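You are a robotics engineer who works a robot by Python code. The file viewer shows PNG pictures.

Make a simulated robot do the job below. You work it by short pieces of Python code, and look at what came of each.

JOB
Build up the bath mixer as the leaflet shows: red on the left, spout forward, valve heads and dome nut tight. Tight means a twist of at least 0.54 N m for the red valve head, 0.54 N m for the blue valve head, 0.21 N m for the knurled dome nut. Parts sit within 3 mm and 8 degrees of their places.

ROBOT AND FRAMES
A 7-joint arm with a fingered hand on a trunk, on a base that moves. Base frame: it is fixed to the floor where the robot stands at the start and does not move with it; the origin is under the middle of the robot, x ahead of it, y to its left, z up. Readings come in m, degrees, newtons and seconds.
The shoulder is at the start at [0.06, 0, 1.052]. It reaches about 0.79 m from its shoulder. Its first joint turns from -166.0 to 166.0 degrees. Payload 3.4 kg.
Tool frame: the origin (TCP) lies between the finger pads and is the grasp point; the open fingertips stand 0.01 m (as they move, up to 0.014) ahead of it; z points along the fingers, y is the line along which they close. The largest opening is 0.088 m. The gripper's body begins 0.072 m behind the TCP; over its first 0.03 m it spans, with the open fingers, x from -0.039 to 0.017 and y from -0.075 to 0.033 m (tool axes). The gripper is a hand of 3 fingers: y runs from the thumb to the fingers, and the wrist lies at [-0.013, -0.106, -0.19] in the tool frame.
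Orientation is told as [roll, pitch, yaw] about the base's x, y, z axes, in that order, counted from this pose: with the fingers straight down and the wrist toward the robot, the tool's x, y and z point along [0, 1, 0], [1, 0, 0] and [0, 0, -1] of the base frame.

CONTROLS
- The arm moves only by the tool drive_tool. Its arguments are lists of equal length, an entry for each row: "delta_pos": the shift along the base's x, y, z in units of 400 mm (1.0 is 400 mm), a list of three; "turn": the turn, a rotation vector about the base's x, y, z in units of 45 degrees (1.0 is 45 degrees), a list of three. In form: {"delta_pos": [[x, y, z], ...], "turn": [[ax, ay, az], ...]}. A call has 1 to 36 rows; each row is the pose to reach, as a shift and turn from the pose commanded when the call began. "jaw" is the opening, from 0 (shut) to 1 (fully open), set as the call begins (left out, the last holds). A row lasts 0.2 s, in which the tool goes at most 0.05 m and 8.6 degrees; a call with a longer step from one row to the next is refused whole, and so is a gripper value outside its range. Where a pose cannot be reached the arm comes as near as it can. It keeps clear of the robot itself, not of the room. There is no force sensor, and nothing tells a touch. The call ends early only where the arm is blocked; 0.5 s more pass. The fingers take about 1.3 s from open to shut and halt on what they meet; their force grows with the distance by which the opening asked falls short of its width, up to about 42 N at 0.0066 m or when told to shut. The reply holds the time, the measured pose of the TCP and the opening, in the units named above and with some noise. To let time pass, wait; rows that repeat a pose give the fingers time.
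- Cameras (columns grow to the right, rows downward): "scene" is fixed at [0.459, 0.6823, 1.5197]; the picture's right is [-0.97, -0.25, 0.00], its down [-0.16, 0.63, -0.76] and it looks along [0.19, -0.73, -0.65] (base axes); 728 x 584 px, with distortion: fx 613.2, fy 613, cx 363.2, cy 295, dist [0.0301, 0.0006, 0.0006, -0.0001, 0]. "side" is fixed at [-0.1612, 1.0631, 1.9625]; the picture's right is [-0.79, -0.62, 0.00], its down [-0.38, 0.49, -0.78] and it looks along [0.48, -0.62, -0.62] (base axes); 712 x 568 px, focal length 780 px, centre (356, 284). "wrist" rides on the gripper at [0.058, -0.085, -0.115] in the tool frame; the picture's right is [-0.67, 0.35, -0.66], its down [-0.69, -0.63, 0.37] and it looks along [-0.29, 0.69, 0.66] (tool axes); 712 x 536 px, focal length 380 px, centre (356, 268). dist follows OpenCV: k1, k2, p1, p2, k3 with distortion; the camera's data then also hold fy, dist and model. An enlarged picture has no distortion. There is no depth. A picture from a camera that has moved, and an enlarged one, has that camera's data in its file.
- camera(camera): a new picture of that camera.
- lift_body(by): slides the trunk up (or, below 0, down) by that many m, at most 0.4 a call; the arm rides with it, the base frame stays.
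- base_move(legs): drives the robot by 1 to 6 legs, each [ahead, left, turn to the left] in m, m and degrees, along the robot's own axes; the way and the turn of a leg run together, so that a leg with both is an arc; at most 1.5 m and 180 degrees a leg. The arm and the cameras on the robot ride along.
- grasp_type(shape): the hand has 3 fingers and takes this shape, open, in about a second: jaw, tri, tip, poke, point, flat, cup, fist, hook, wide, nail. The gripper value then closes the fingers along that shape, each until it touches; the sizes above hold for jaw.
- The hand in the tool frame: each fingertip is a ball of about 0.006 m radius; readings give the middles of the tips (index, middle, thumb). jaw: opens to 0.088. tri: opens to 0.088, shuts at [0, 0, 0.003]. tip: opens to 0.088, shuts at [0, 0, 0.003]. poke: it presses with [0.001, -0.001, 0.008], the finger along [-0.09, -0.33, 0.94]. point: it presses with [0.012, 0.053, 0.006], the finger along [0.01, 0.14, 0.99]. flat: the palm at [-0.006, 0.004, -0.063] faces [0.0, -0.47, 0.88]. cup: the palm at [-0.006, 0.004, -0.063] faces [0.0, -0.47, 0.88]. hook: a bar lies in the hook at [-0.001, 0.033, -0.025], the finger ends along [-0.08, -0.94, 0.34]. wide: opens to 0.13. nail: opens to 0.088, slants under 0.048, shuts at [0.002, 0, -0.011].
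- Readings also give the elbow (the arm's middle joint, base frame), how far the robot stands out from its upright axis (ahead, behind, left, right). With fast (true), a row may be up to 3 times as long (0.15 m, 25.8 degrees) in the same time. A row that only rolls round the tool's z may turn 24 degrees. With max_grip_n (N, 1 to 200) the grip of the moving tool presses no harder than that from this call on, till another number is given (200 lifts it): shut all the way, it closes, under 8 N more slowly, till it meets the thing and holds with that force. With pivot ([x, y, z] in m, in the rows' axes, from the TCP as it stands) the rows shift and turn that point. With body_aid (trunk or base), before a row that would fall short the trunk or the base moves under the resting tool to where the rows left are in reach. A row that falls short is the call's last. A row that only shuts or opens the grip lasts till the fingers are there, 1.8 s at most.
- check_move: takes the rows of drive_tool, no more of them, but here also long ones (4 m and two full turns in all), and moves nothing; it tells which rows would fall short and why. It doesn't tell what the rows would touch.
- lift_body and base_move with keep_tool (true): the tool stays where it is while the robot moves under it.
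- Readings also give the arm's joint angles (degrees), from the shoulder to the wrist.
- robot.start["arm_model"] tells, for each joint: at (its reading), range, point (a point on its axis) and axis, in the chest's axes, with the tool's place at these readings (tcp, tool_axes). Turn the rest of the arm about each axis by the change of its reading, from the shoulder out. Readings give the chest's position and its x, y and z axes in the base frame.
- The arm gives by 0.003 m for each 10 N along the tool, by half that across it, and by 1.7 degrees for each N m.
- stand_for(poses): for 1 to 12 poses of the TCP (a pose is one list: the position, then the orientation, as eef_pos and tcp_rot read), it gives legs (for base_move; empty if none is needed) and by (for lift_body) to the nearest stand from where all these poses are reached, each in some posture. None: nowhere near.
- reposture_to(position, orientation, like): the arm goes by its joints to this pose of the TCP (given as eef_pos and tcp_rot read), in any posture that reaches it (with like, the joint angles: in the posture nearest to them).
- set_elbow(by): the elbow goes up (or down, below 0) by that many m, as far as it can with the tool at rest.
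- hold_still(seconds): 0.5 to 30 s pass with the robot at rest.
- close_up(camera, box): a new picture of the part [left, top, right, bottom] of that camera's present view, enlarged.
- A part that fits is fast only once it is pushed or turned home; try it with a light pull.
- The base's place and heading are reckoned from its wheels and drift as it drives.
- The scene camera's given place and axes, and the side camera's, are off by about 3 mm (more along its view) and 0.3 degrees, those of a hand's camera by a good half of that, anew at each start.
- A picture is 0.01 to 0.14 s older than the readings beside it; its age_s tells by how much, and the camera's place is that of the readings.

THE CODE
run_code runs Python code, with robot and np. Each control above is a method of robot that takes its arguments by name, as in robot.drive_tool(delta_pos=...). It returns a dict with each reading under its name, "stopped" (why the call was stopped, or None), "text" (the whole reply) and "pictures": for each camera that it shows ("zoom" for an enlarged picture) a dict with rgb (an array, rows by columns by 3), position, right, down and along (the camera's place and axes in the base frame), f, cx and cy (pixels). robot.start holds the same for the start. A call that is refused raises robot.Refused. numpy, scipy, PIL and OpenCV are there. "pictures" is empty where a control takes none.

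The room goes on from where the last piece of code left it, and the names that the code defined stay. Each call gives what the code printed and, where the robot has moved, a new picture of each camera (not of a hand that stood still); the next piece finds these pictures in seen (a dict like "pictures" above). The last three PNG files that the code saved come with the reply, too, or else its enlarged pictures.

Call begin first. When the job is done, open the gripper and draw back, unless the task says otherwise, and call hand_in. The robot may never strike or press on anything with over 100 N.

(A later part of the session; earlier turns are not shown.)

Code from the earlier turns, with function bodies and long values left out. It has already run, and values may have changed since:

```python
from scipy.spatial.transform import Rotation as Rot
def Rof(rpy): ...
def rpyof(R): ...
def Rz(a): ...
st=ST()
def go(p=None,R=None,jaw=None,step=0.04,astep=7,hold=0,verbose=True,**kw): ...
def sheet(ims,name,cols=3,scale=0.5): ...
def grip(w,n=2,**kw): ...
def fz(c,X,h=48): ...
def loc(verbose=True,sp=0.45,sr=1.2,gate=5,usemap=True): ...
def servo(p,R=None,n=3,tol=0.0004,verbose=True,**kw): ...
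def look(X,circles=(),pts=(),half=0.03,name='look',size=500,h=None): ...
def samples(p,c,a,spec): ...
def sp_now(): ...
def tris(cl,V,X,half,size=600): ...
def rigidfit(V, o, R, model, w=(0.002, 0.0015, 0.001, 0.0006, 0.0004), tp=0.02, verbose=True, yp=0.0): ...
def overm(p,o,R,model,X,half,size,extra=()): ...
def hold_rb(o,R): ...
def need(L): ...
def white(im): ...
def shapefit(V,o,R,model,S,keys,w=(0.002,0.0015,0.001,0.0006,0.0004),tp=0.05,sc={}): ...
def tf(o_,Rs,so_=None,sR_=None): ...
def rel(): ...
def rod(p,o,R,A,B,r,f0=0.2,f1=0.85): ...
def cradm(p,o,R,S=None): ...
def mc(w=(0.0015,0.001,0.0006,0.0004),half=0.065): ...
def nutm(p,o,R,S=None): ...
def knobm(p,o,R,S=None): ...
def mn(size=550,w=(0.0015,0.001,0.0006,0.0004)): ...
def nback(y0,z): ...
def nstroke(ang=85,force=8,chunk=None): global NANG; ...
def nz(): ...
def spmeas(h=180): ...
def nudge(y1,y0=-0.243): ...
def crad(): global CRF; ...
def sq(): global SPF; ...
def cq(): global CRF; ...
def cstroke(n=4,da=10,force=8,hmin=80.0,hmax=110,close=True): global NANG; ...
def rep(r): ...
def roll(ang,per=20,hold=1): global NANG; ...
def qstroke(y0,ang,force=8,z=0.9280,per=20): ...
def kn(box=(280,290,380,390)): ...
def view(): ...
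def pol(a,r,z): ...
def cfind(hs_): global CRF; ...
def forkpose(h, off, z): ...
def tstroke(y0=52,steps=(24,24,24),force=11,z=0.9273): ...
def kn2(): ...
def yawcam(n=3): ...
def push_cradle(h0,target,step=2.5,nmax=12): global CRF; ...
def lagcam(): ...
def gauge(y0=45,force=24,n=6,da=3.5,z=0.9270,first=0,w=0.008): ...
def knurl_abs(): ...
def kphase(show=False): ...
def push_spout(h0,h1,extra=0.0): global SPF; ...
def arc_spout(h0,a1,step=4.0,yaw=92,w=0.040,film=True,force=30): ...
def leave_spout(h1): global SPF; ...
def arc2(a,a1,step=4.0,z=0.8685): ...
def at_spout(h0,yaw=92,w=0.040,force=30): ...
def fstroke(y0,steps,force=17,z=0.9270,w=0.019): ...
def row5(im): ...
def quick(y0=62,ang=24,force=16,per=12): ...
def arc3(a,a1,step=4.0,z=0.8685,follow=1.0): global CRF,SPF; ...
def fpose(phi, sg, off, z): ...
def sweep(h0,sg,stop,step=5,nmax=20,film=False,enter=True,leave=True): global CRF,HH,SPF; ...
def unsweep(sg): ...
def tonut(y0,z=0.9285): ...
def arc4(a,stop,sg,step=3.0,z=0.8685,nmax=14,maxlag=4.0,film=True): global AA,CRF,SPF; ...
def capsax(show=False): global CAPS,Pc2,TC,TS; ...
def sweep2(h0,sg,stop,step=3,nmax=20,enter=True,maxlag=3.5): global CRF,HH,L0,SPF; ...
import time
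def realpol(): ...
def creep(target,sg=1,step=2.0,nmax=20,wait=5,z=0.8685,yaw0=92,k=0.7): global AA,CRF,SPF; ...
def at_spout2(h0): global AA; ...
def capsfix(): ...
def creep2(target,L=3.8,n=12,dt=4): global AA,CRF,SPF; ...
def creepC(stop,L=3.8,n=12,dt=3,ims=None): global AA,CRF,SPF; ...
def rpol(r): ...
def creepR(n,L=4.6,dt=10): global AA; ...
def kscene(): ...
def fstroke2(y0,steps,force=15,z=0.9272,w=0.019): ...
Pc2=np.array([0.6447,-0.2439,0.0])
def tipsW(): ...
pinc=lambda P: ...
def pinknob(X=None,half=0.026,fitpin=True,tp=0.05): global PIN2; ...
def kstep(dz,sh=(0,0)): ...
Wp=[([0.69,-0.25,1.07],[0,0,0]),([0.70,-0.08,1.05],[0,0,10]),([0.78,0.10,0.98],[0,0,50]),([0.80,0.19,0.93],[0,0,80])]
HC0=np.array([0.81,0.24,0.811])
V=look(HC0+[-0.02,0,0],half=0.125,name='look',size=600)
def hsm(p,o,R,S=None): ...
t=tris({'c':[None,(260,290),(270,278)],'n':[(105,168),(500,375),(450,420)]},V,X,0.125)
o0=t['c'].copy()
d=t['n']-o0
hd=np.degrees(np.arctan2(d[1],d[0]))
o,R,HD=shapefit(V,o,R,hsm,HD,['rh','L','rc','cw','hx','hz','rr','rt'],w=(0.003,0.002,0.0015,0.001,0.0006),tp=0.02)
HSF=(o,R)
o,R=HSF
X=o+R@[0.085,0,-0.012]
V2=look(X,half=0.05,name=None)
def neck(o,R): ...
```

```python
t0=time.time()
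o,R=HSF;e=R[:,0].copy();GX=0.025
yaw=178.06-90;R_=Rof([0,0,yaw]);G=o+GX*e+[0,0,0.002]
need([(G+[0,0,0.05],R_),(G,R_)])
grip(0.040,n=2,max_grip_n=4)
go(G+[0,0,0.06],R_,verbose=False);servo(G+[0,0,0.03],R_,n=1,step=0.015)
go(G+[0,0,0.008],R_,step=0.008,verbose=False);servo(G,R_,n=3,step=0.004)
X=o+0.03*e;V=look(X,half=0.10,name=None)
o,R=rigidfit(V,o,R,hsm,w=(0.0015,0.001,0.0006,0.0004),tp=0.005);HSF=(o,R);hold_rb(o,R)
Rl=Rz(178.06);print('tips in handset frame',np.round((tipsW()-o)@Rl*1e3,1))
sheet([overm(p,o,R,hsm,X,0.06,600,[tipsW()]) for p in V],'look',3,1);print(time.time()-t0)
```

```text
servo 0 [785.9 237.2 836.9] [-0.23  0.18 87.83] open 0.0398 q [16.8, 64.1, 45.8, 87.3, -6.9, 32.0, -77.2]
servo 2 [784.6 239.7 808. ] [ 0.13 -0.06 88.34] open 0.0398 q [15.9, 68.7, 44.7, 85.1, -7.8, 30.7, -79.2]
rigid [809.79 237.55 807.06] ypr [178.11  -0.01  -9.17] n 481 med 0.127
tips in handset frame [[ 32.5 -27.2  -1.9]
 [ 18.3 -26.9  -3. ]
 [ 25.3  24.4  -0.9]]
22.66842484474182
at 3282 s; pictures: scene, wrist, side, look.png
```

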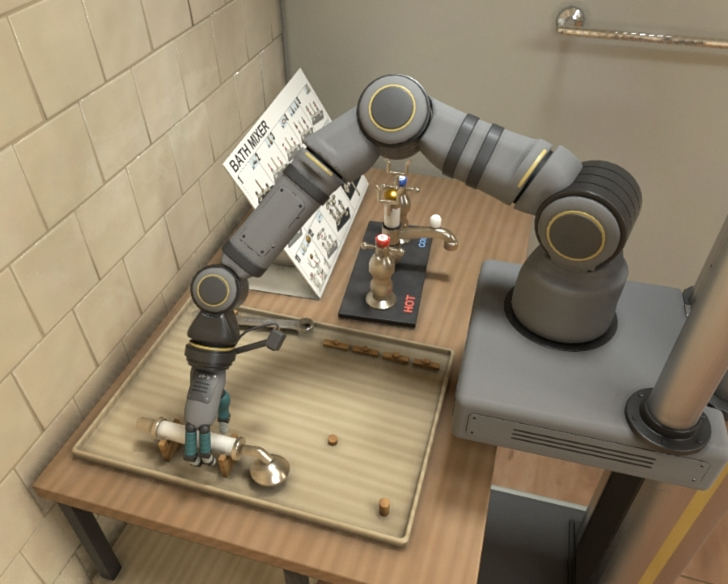

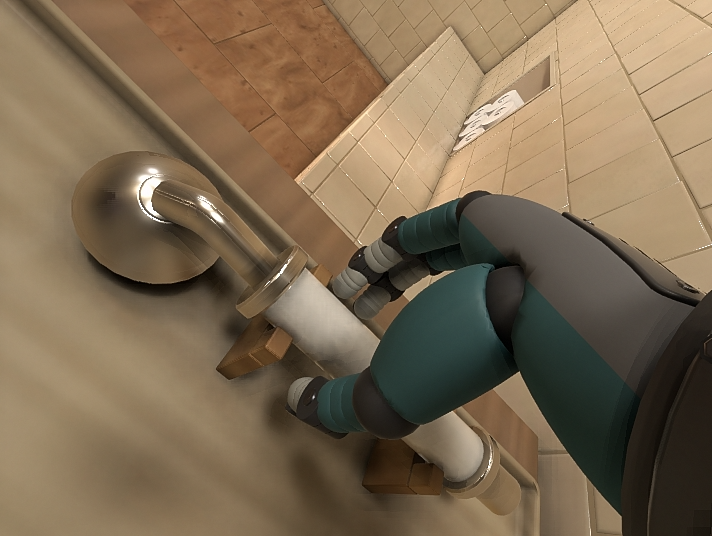

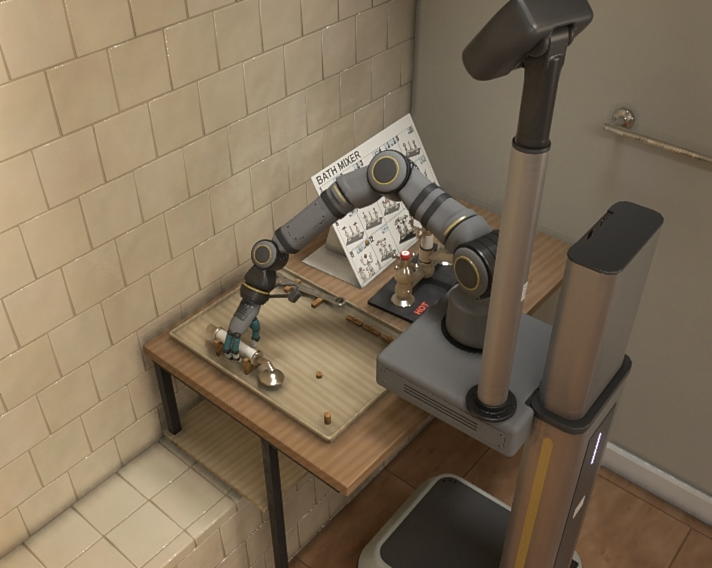

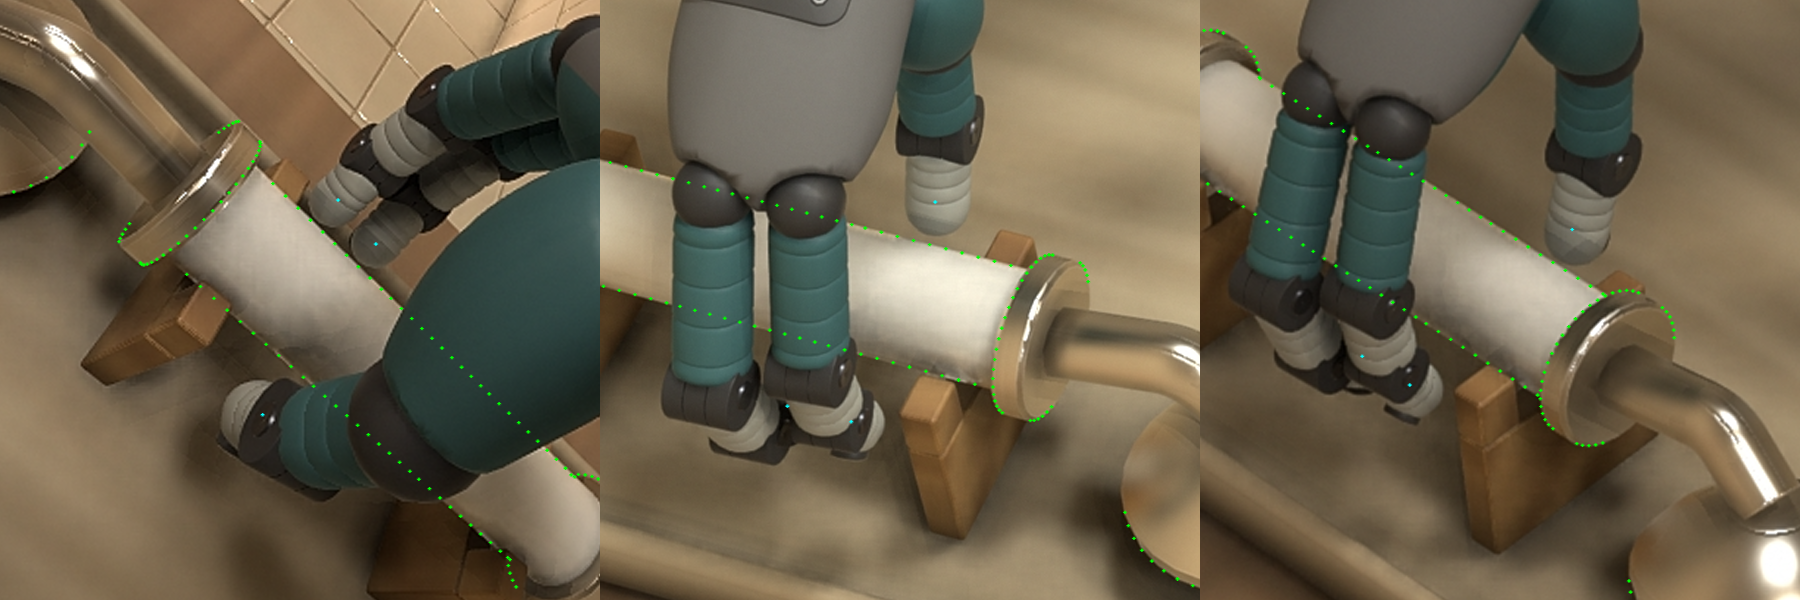

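```python
t0=time.time()
def hrep(show=True,half=0.11):
    loc(verbose=False);o,R=sp_now();X=o+0.025*R[:,0];V=look(X,half=half,name=None)
    o,R=rigidfit(V,o,R,hsm,w=(0.003,0.002,0.0012,0.0007,0.0004),tp=0.005,verbose=False);hold_rb(o,R)
    e=Rot.from_matrix(R).as_euler('ZYX',degrees=True);ex=st.sR[:,0];a=st.sR[:,2]
    C=st.so-ex*(st.so[0]/ex[0])
    print('t %.1f'%st.last['time_s'],'o',np.round(o*1e3,1),'ypr',np.round(e,1),'| grip x %.1f'%(-st.so[0]/ex[0]*1e3),'axis y,z',np.round(C[1:]*1e3,1),'head-down %.1f side %.1f roll %.1f'%(np.degrees(np.arcsin(ex[2])),np.degrees(np.arcsin(ex[1])),np.degrees(np.arctan2(a[1],-a[2]))),'tips',np.round(np.array(st.last['fingertips'])[:,1:].ravel()*1e3,1))
    if show: sheet([overm(p,o,R,hsm,X,half,600) for p in V],'look',3,1)
    return o,R
go(st.p+[0,-0.0012,0.0008],step=0.002,hold=1,verbose=False)
r=grip(0.014,n=6,max_grip_n=4);print(r['opening'])
hrep(False)
r=grip(0.014,n=2,max_grip_n=9);r=grip(0.014,n=2,max_grip_n=15);print(r['opening'])
hrep(False)
go(st.p+[0,0,0.005],step=0.0017,hold=1,verbose=False)
hrep(False)
st.last=robot.hold_still(seconds=3)
hrep();print(time.time()-t0)
```

```text
0.0224
Traceback (most recent call last):
  File "code397", line 3, in hrep
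    loc(verbose=False);o,R=sp_now();X=o+0.025*R[:,0];V=look(X,half=half,name=None)
                                                       ~~~~^^^^^^^^^^^^^^^^^^^^^^^
  File "code24", line 52, in look
    st.V=[wz(X,h),fz('scene',X,max(48,half*620)),fz('side',X,48)]
          ~~^^^^^
  File "code24", line 48, in wz
    u,v=proj(st.W,X);return setpose(zr('wrist',u,v,h,None),st.W['position'],camR(st.W))
                                    ~~^^^^^^^^^^^^^^^^^^^^
  File "code6", line 8, in zr
    p=robot.close_up(camera=cam,box=b)['pictures']['zoom']
      ~~~~~~~~~~~~~~^^^^^^^^^^^^^^^^^^
Refused: -14 is not a number from 0 to 712
at 3284 s; pictures: scene, wrist, side
```

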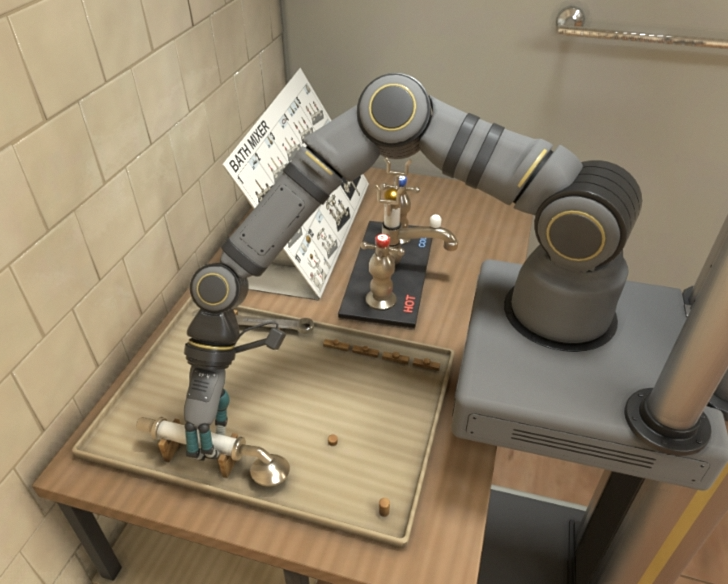

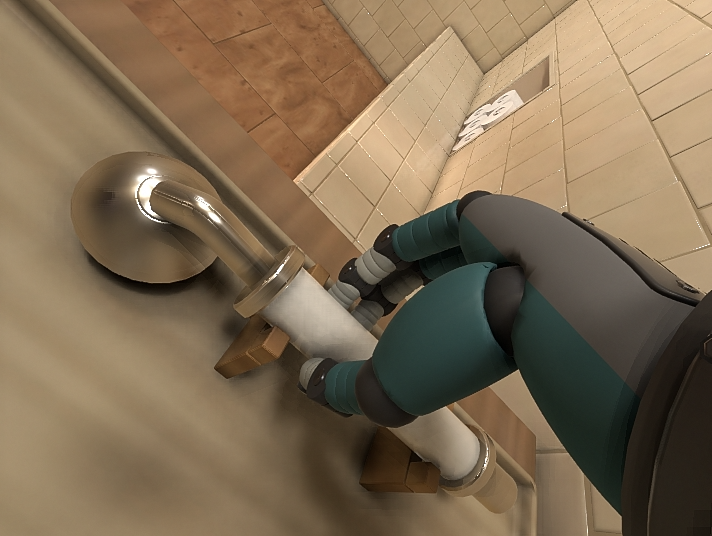

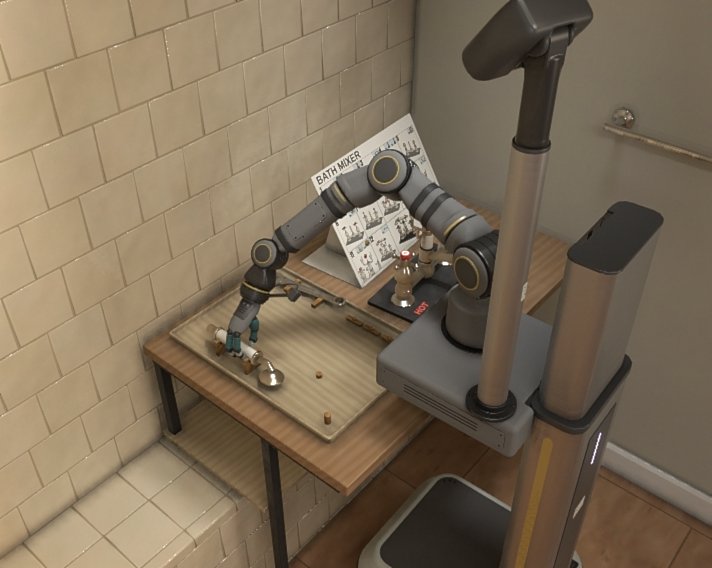

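```python
t0=time.time()
def hrep(show=True,half=0.11,w=(0.003,0.002,0.0012,0.0007,0.0005),use=(0,1,2)):
    loc(verbose=False);o,R=sp_now();X=o+0.025*R[:,0];V=[st.W,fz('scene',X,int(half*613/np.linalg.norm(X-[0.459,0.6823,1.5197])*1.15)+4),fz('side',X,max(48,int(half*780/np.linalg.norm(X-[-0.1612,1.0631,1.9625])*1.15)))]
    o,R=rigidfit([V[i] for i in use],o,R,hsm,w=w,tp=0.005,verbose=False);hold_rb(o,R);st.V=V
    e=Rot.from_matrix(R).as_euler('ZYX',degrees=True);ex=st.sR[:,0];a=st.sR[:,2]
    C=st.so-ex*(st.so[0]/ex[0])
    print('t %.1f'%st.last['time_s'],'o',np.round(o*1e3,1),'ypr',np.round(e,1),'| grip x %.1f'%(-st.so[0]/ex[0]*1e3),'axis y,z',np.round(C[1:]*1e3,1),'head-down %.1f side %.1f roll %.1f'%(np.degrees(np.arcsin(ex[2])),np.degrees(np.arcsin(ex[1])),np.degrees(np.arctan2(a[1],-a[2]))),'tips',np.round(np.array(st.last['fingertips'])[:,1:].ravel()*1e3,1))
    if show: sheet([overm(p,o,R,hsm,X,half,600) for p in V],'look',3,1)
    return o,R
hrep(False)
r=grip(0.014,n=2,max_grip_n=9);r=grip(0.014,n=2,max_grip_n=15);print(r['opening'])
hrep(False)
go(st.p+[0,0,0.005],step=0.0017,hold=1,verbose=False)
hrep(False)
st.last=robot.hold_still(seconds=3)
hrep();print(time.time()-t0)
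```

```text
t 3284.4 o [810.2 237.  806.3] ypr [178.   -0.   -8.2] | grip x 25.9 axis y,z [-0.1  3.2] head-down 0.1 side 0.3 roll -8.1 tips [ 15.5   2.7  16.6   2.7 -17.3   1.8]
0.0183
t 3286.6 o [810.3 236.9 806.1] ypr [178.   -0.   -8.4] | grip x 26.0 axis y,z [0.  3.6] head-down 0.1 side 0.3 roll -8.2 tips [ 14.6   2.3  14.8   3.1 -16.1   1.7]
t 3287.6 o [808.8 236.4 809.2] ypr [177.3   2.9  -8.9] | grip x 24.8 axis y,z [-0.1  3.7] head-down 3.0 side 1.0 roll -8.9 tips [ 14.6   2.3  14.8   3.1 -16.1   1.7]
t 3290.6 o [808.7 236.6 809.6] ypr [177.8   3.2  -9.4] | grip x 24.8 axis y,z [0.4 3.3] head-down 3.3 side 0.5 roll -9.3 tips [ 14.6   2.3  14.3   3.1 -14.5   2. ]
46.31062960624695
at 3291 s; pictures: scene, wrist, side, look.png
```

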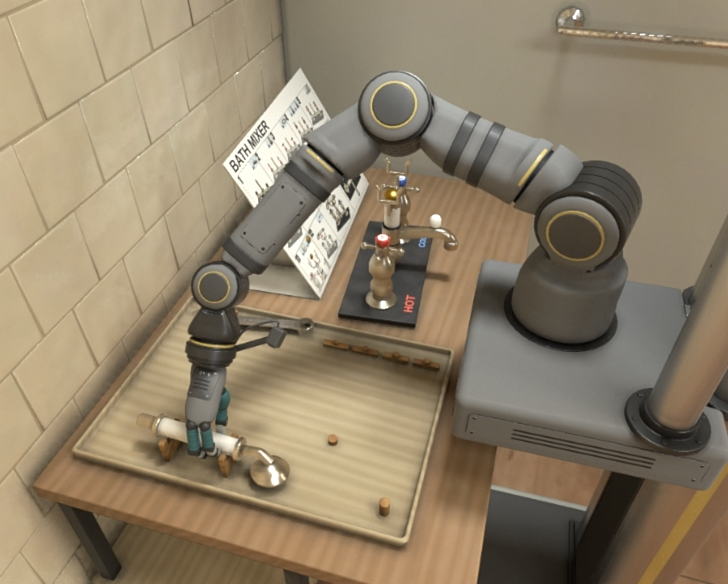

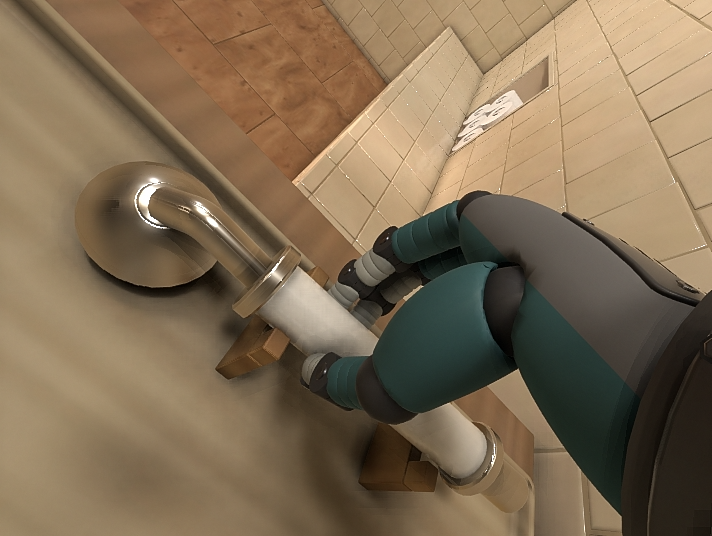

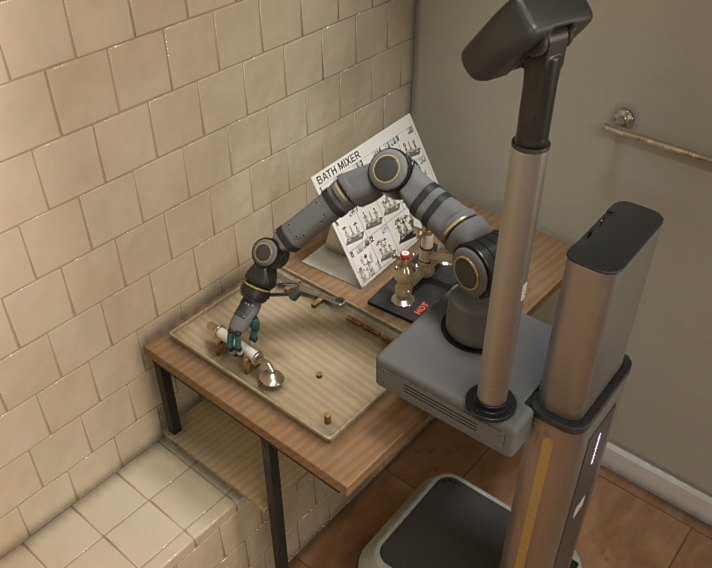

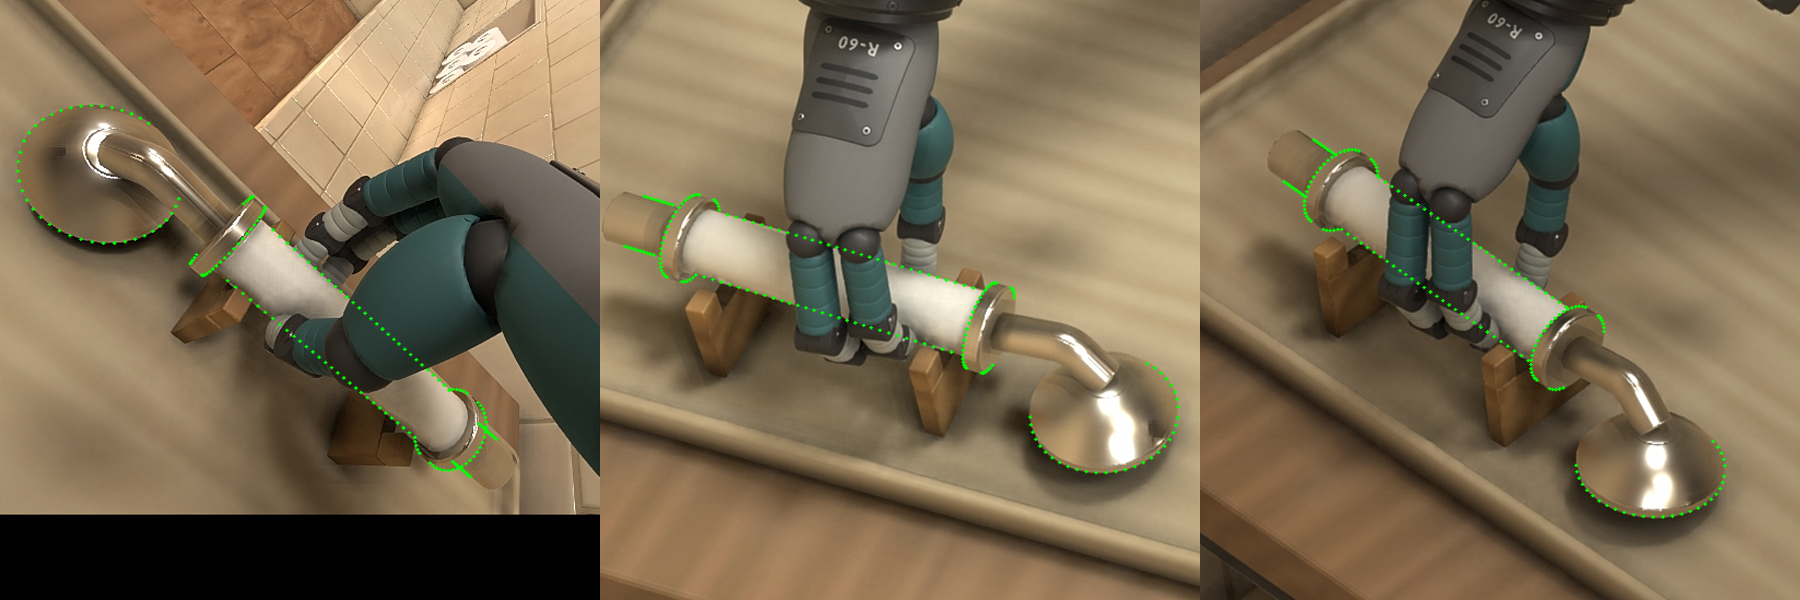

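```python
print(st.p, rpyof(st.R), st.mp, rpyof(st.mR))
print(HD)
```

```text
[0.7846 0.2385 0.8138] [ 0.134  -0.0559 88.3356] [0.784  0.2372 0.8115] [ 0.1087 -0.0514 88.2682]
{'rh': np.float64(11.824628864546597), 'L': np.float64(57.9062756701493), 'rc': np.float64(15.768764177348976), 'cw': np.float64(5.2947045072749), 'hx': np.float64(106.28243377545228), 'hz': np.float64(-26.90718303497912), 'rr': np.float64(26.74836760688704), 'rt': np.float64(9.576529262226673)}
at 3291 s; pictures: none, as the robot has not moved
```

```python
o,R=hrep(True)
for n in ('scene','side'):
    pass
import PIL.Image as I
print(st.last['fingertips'], st.last['opening'])
V=[fz('scene',o+0.02*R[:,0],110),fz('side',o+0.02*R[:,0],70)]
sheet([I.fromarray(v['rgb']).resize((850,850)) for v in V],'two',2,1)
```

```text
t 3290.6 o [808.7 236.6 809.6] ypr [177.8   3.3  -9.6] | grip x 24.7 axis y,z [0.4 3.3] head-down 3.4 side 0.5 roll -9.6 tips [ 14.6   2.3  14.3   3.1 -14.5   2. ]
[[0.008, 0.0146, 0.0023], [-0.0054, 0.0143, 0.0031], [-0.0003, -0.0145, 0.002]] 0.0188
Traceback (most recent call last):
  File "code400", line 7, in <module>
    sheet([I.fromarray(v['rgb']).resize((850,850)) for v in V],'two',2,1)
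    ~~~~~^^^^^^^^^^^^^^^^^^^^^^^^^^^^^^^^^^^^^^^^^^^^^^^^^^^^^^^^^^^^^^^^
  File "code12", line 24, in sheet
    h=max(i.shape[0] for i in ims);w=max(i.shape[1] for i in ims);rows=(len(ims)+cols-1)//cols
  File "code12", line 24, in <genexpr>
    h=max(i.shape[0] for i in ims);w=max(i.shape[1] for i in ims);rows=(len(ims)+cols-1)//cols
          ^^^^^^^
AttributeError: 'Image' object has no attribute 'shape'. Did you mean: 'save'?
at 3291 s; pictures: look.png
```

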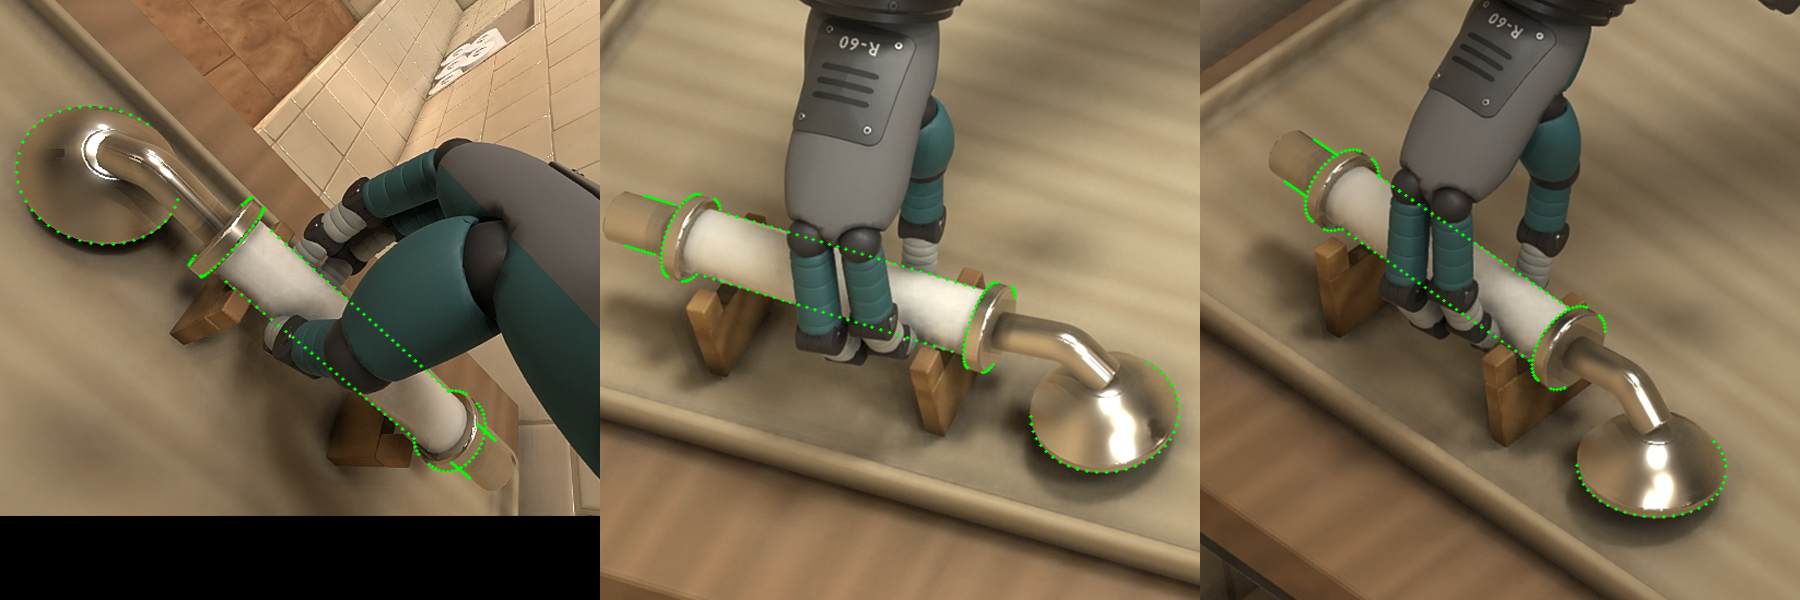

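```python
go(st.p+[0,0,0.003],step=0.002,verbose=False)
o,R=hrep(False)
print('z at +48',(o+0.048*R[:,0])[2])
robot.hold_still(seconds=3)
o,R=hrep(True)
print('z at +48',(o+0.048*R[:,0])[2])
```

```text
t 3291.4 o [809.3 236.7 812.8] ypr [179.4   0.5  -8.1] | grip x 24.7 axis y,z [-0.   3.4] head-down 0.7 side -1.1 roll -8.1 tips [ 14.9   3.4  14.3   3.1 -16.    2. ]
z at +48 0.8123441613092939
t 3291.4 o [809.3 236.  813.3] ypr [177.9   1.2  -8.9] | grip x 24.6 axis y,z [-0.1  3.2] head-down 1.4 side 0.4 roll -8.8 tips [ 14.9   3.4  14.3   3.1 -16.    2. ]
z at +48 0.8122968620398654
at 3294 s; pictures: scene, wrist, side, look.png
```

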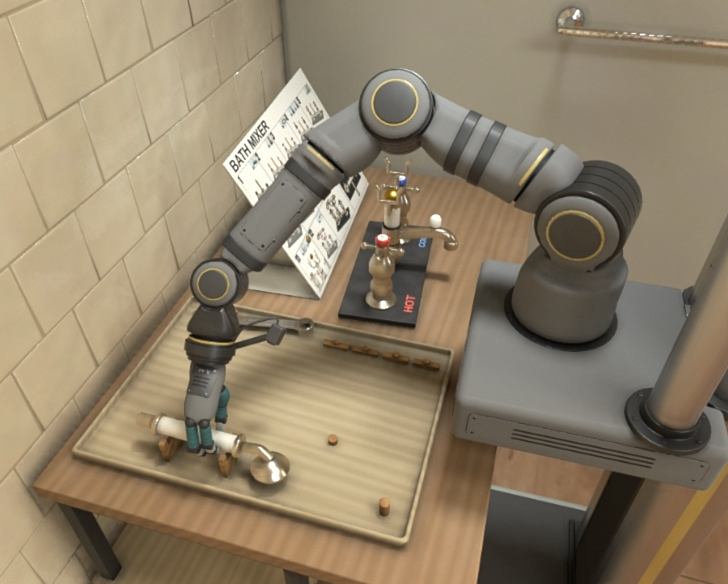

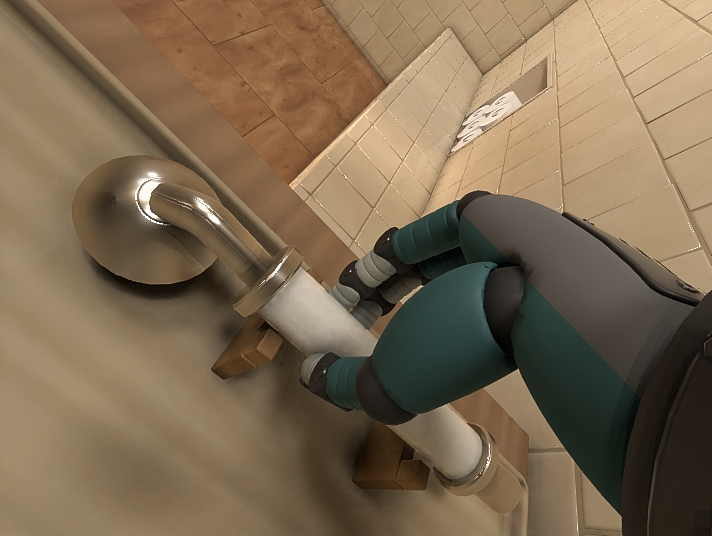

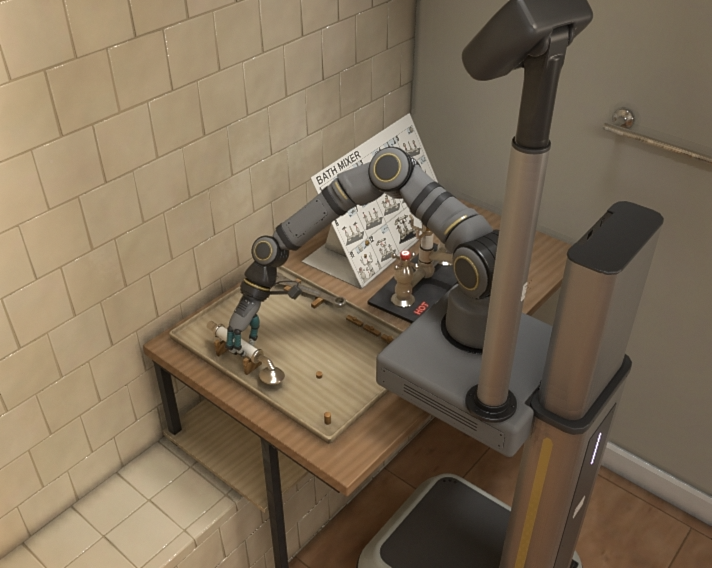

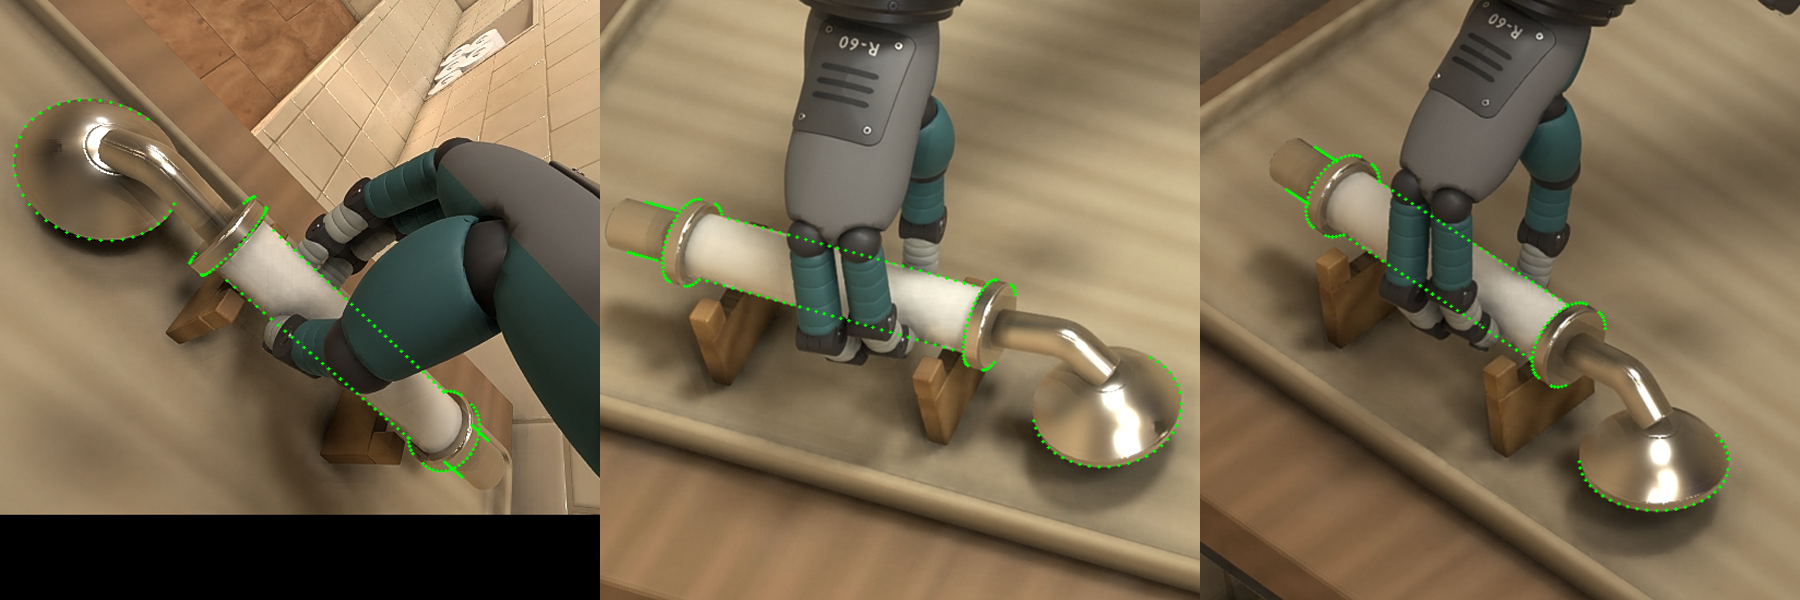

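```python
for k in range(3):
    robot.hold_still(seconds=5)
    go(hold=1,verbose=False)
    o,R=hrep(k==2)
```

```text
t 3299.8 o [809.9 235.6 813.4] ypr [177.6   1.5  -9.2] | grip x 25.1 axis y,z [-0.3  3.4] head-down 1.6 side 0.7 roll -9.2 tips [ 14.9   3.4  13.9   2.4 -16.6   2.6]
t 3305.4 o [810.1 236.9 812.6] ypr [179.8   0.2  -8.1] | grip x 25.3 axis y,z [0.  3.6] head-down 0.3 side -1.4 roll -8.1 tips [ 14.9   3.4  15.9   2.3 -16.6   2.1]
t 3310.9 o [810.1 236.7 812.8] ypr [179.5   0.8  -8.2] | grip x 25.4 axis y,z [-0.2  3.7] head-down 0.8 side -1.1 roll -8.1 tips [ 14.9   3.4  15.9   2.3 -16.6   2.1]
at 3311 s; pictures: scene, wrist, side, look.png
```

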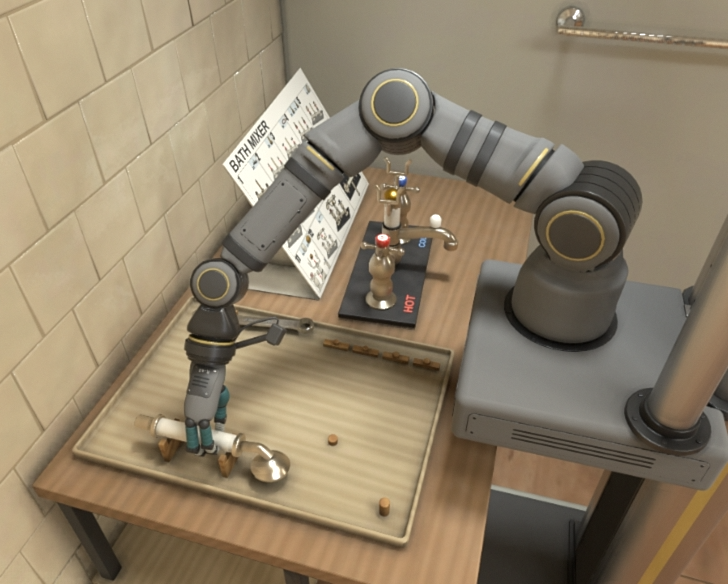

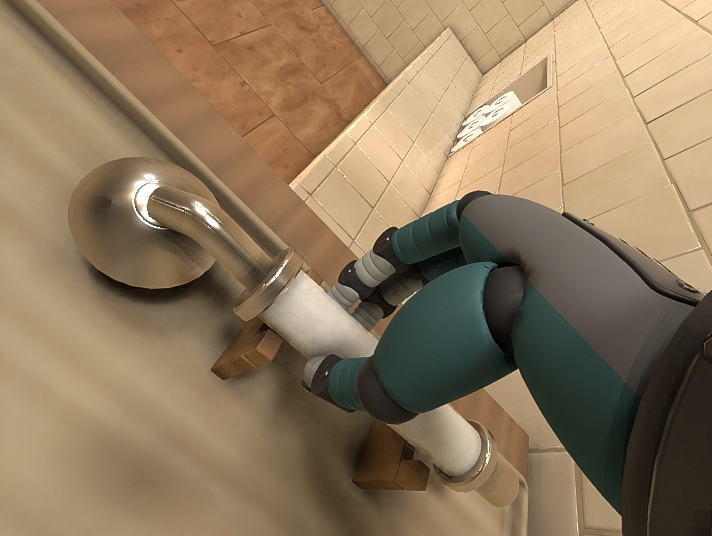

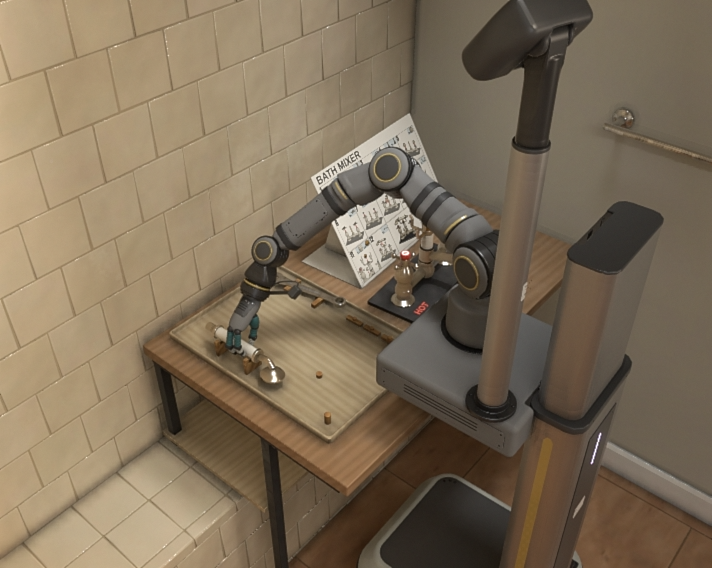

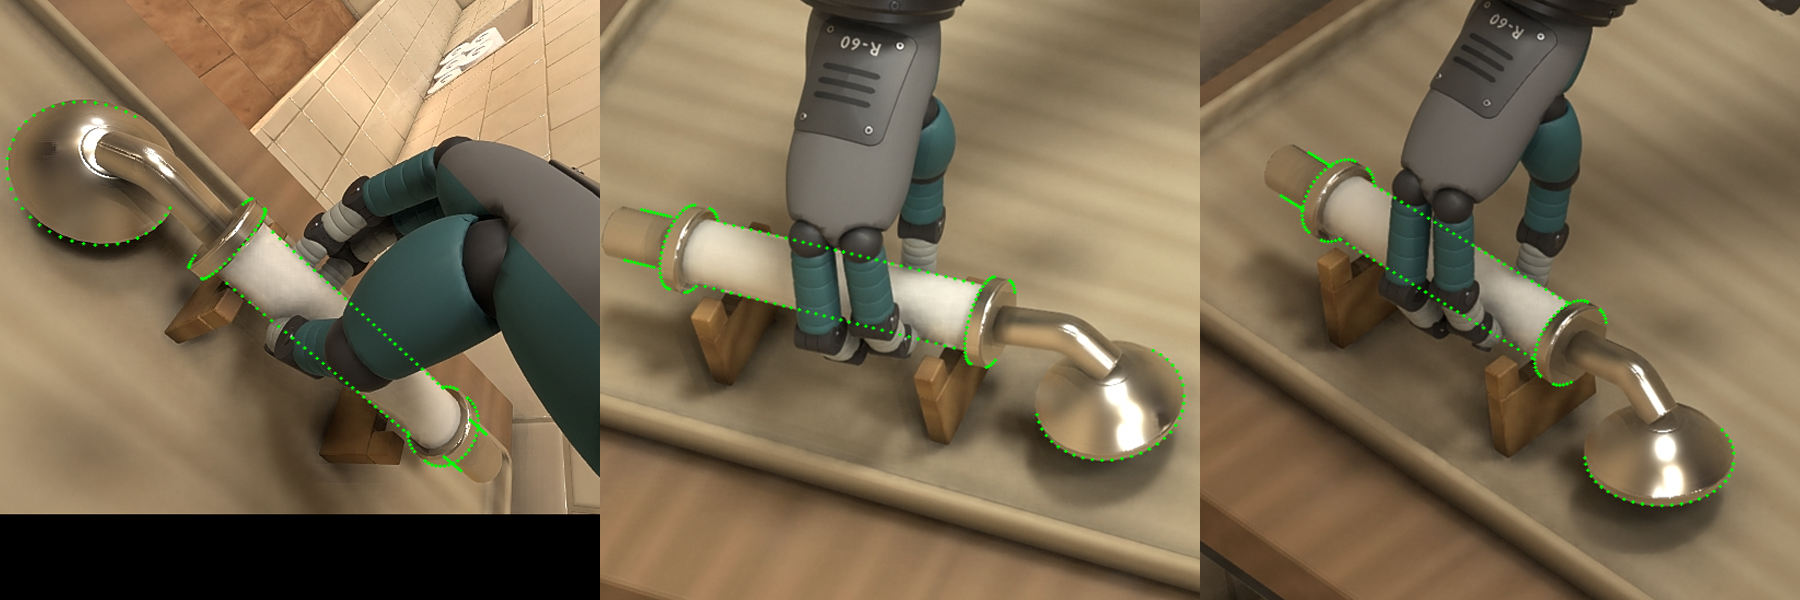

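```python
import time
res=[]
for k in range(8):
    go(hold=1,verbose=False)
    if k%2: robot.hold_still(seconds=4);go(hold=0,verbose=False)
    o,R=hrep(False,use=(0,1,2))
```

```text
t 3311.5 o [810.2 236.6 812.7] ypr [179.4   0.8  -8. ] | grip x 25.4 axis y,z [-0.2  3.7] head-down 0.8 side -1.1 roll -8.0 tips [ 14.9   3.4  15.9   2.3 -16.6   2.1]
t 3316.3 o [810.  236.  812.9] ypr [178.6   1.   -9.5] | grip x 25.2 axis y,z [-0.3  3.6] head-down 1.1 side -0.3 roll -9.5 tips [ 14.9   3.4  15.    2.9 -16.6   2.1]
t 3316.8 o [810.  236.  812.9] ypr [178.6   1.   -9.4] | grip x 25.2 axis y,z [-0.3  3.6] head-down 1.1 side -0.3 roll -9.4 tips [ 14.9   3.4  15.    2.9 -16.6   2.1]
t 3321.6 o [809.6 235.6 813. ] ypr [177.7   1.1  -9.1] | grip x 24.8 axis y,z [-0.3  3.6] head-down 1.2 side 0.7 roll -9.0 tips [ 14.9   3.4  15.    2.9 -15.8   2.1]
t 3322.1 o [809.7 235.6 813. ] ypr [177.7   1.1  -9.5] | grip x 24.9 axis y,z [-0.4  3.6] head-down 1.2 side 0.7 roll -9.4 tips [ 14.9   3.4  15.    2.9 -15.8   2.1]
t 3326.9 o [809.9 236.  813.1] ypr [178.5   1.2  -8.9] | grip x 25.1 axis y,z [-0.3  3.6] head-down 1.2 side -0.2 roll -8.9 tips [ 14.9   3.4  15.    2.9 -15.3   2.3]
t 3327.4 o [809.9 236.  813. ] ypr [178.5   1.2  -9.5] | grip x 25.1 axis y,z [-0.3  3.6] head-down 1.3 side -0.2 roll -9.5 tips [ 14.9   3.4  15.    2.9 -15.3   2.3]
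t 3332.2 o [809.3 235.5 813.3] ypr [177.5   1.6  -9.3] | grip x 24.5 axis y,z [-0.5  3.5] head-down 1.7 side 0.8 roll -9.2 tips [ 14.9   3.4  15.1   3.2 -16.    1.4]
at 3332 s; pictures: scene, wrist, side, 10658_zoom.png, 10663_zoom.png, 10664_zoom.png
```

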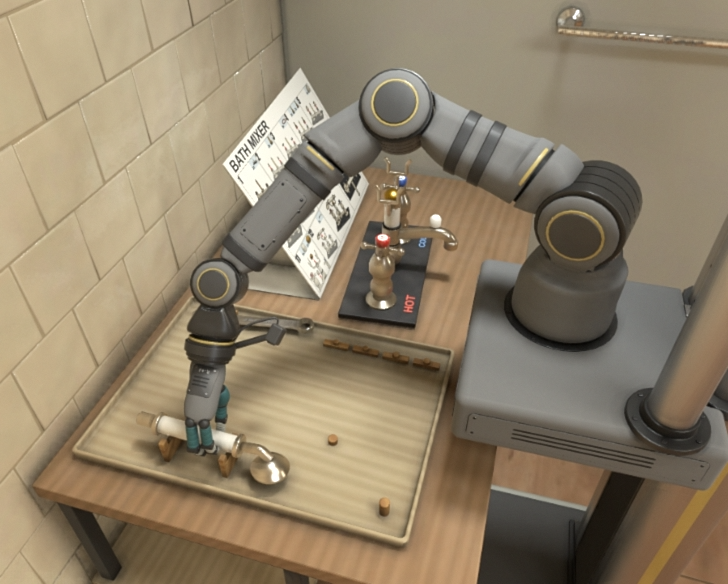

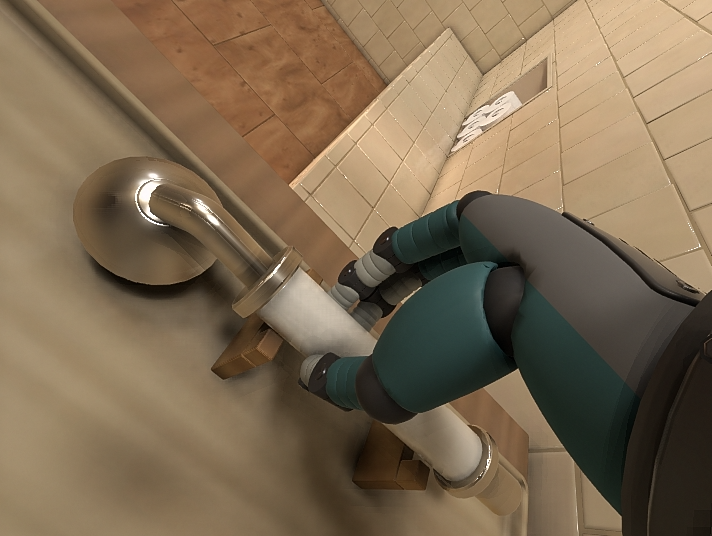

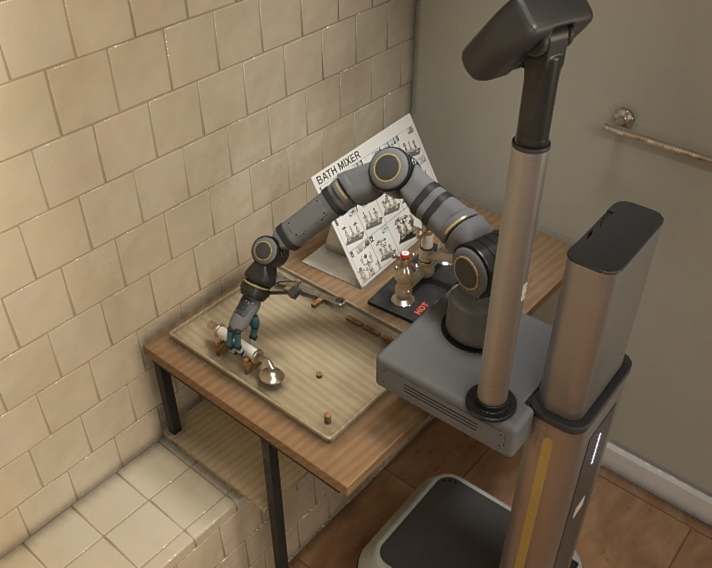

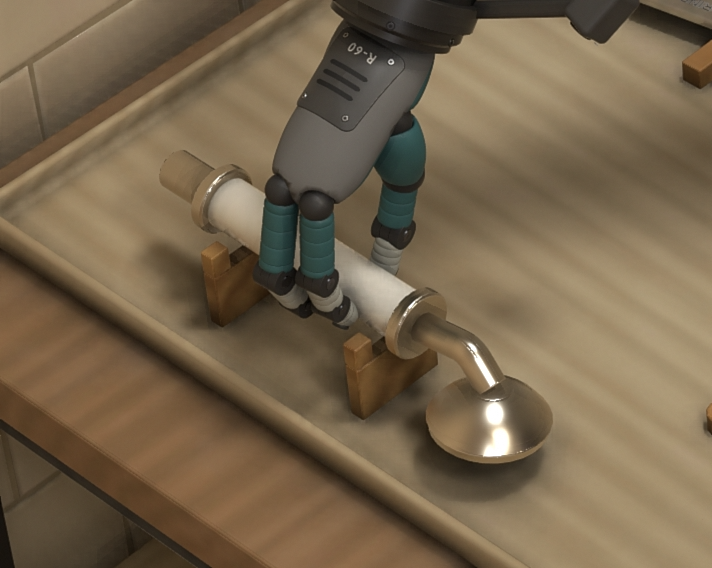

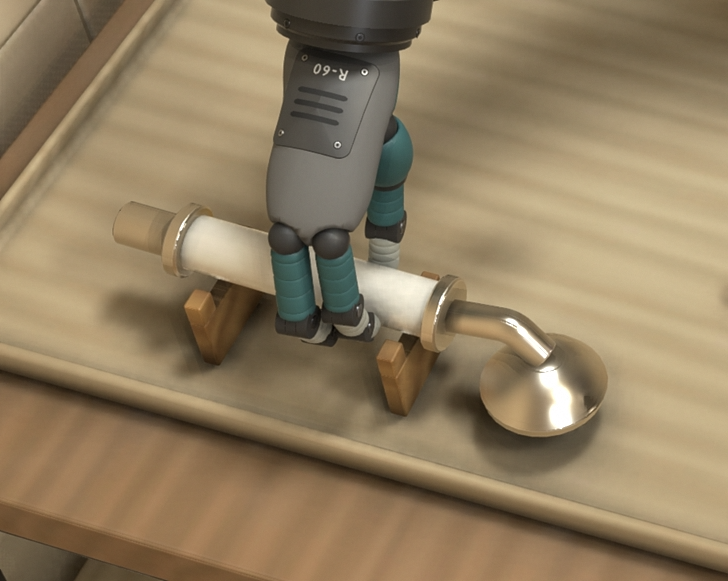

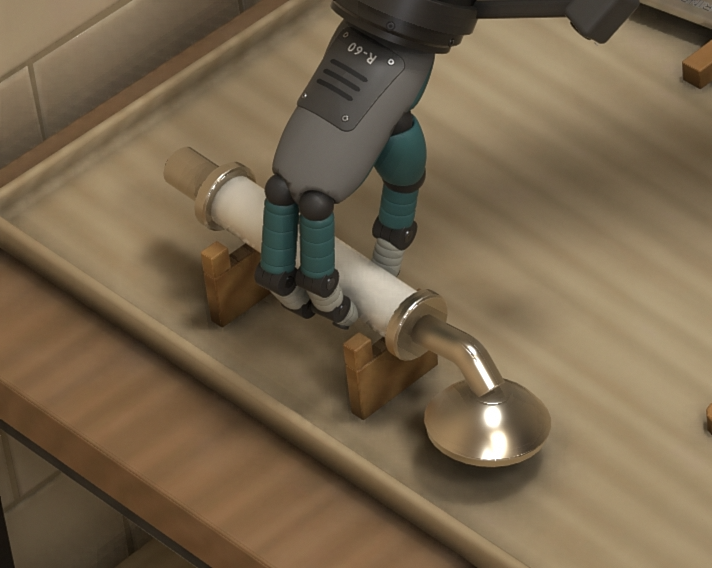

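```python
Pc=np.array([Pc2[0],Pc2[1]])
RA=Rof([0,0,88.3]);RB=Rof([0,0,45]);RC=Rof([0,0,3.3])
path=[([0.784,0.237,0.85],RA),([0.76,0.17,0.855],RB),([0.74,0.11,0.86],RC),([0.71,0.03,0.93],RC),([0.68,-0.05,1.02],RC),([0.65,-0.15,1.02],RC),([0.643,-0.219,1.02],RC)]
for k in range(1,len(path)+1):
    try:
        need([(np.array(p),R) for p,R in path[:k]]);print(k,'ok')
    except Exception as e: print(k,str(e)[:600]);break
print(st.last['joint angles'])
go(st.p+[0,0,0.03],step=0.005,verbose=False)
o,R=hrep(False)
```

```text
1 ok
2 ok
3 ok
4 ok
5 ok
6 ok
7 ok
[16.6, 67.3, 45.2, 86.0, -7.6, 31.1, -78.9]
t 3333.9 o [808.9 235.  844.1] ypr [177.5   1.8  -8.6] | grip x 24.6 axis y,z [0.1 4. ] head-down 1.8 side 0.9 roll -8.5 tips [ 14.9   3.4  15.1   3.2 -16.    1.4]
at 3334 s; pictures: scene, wrist, side, 10675_zoom.png, 10676_zoom.png
```

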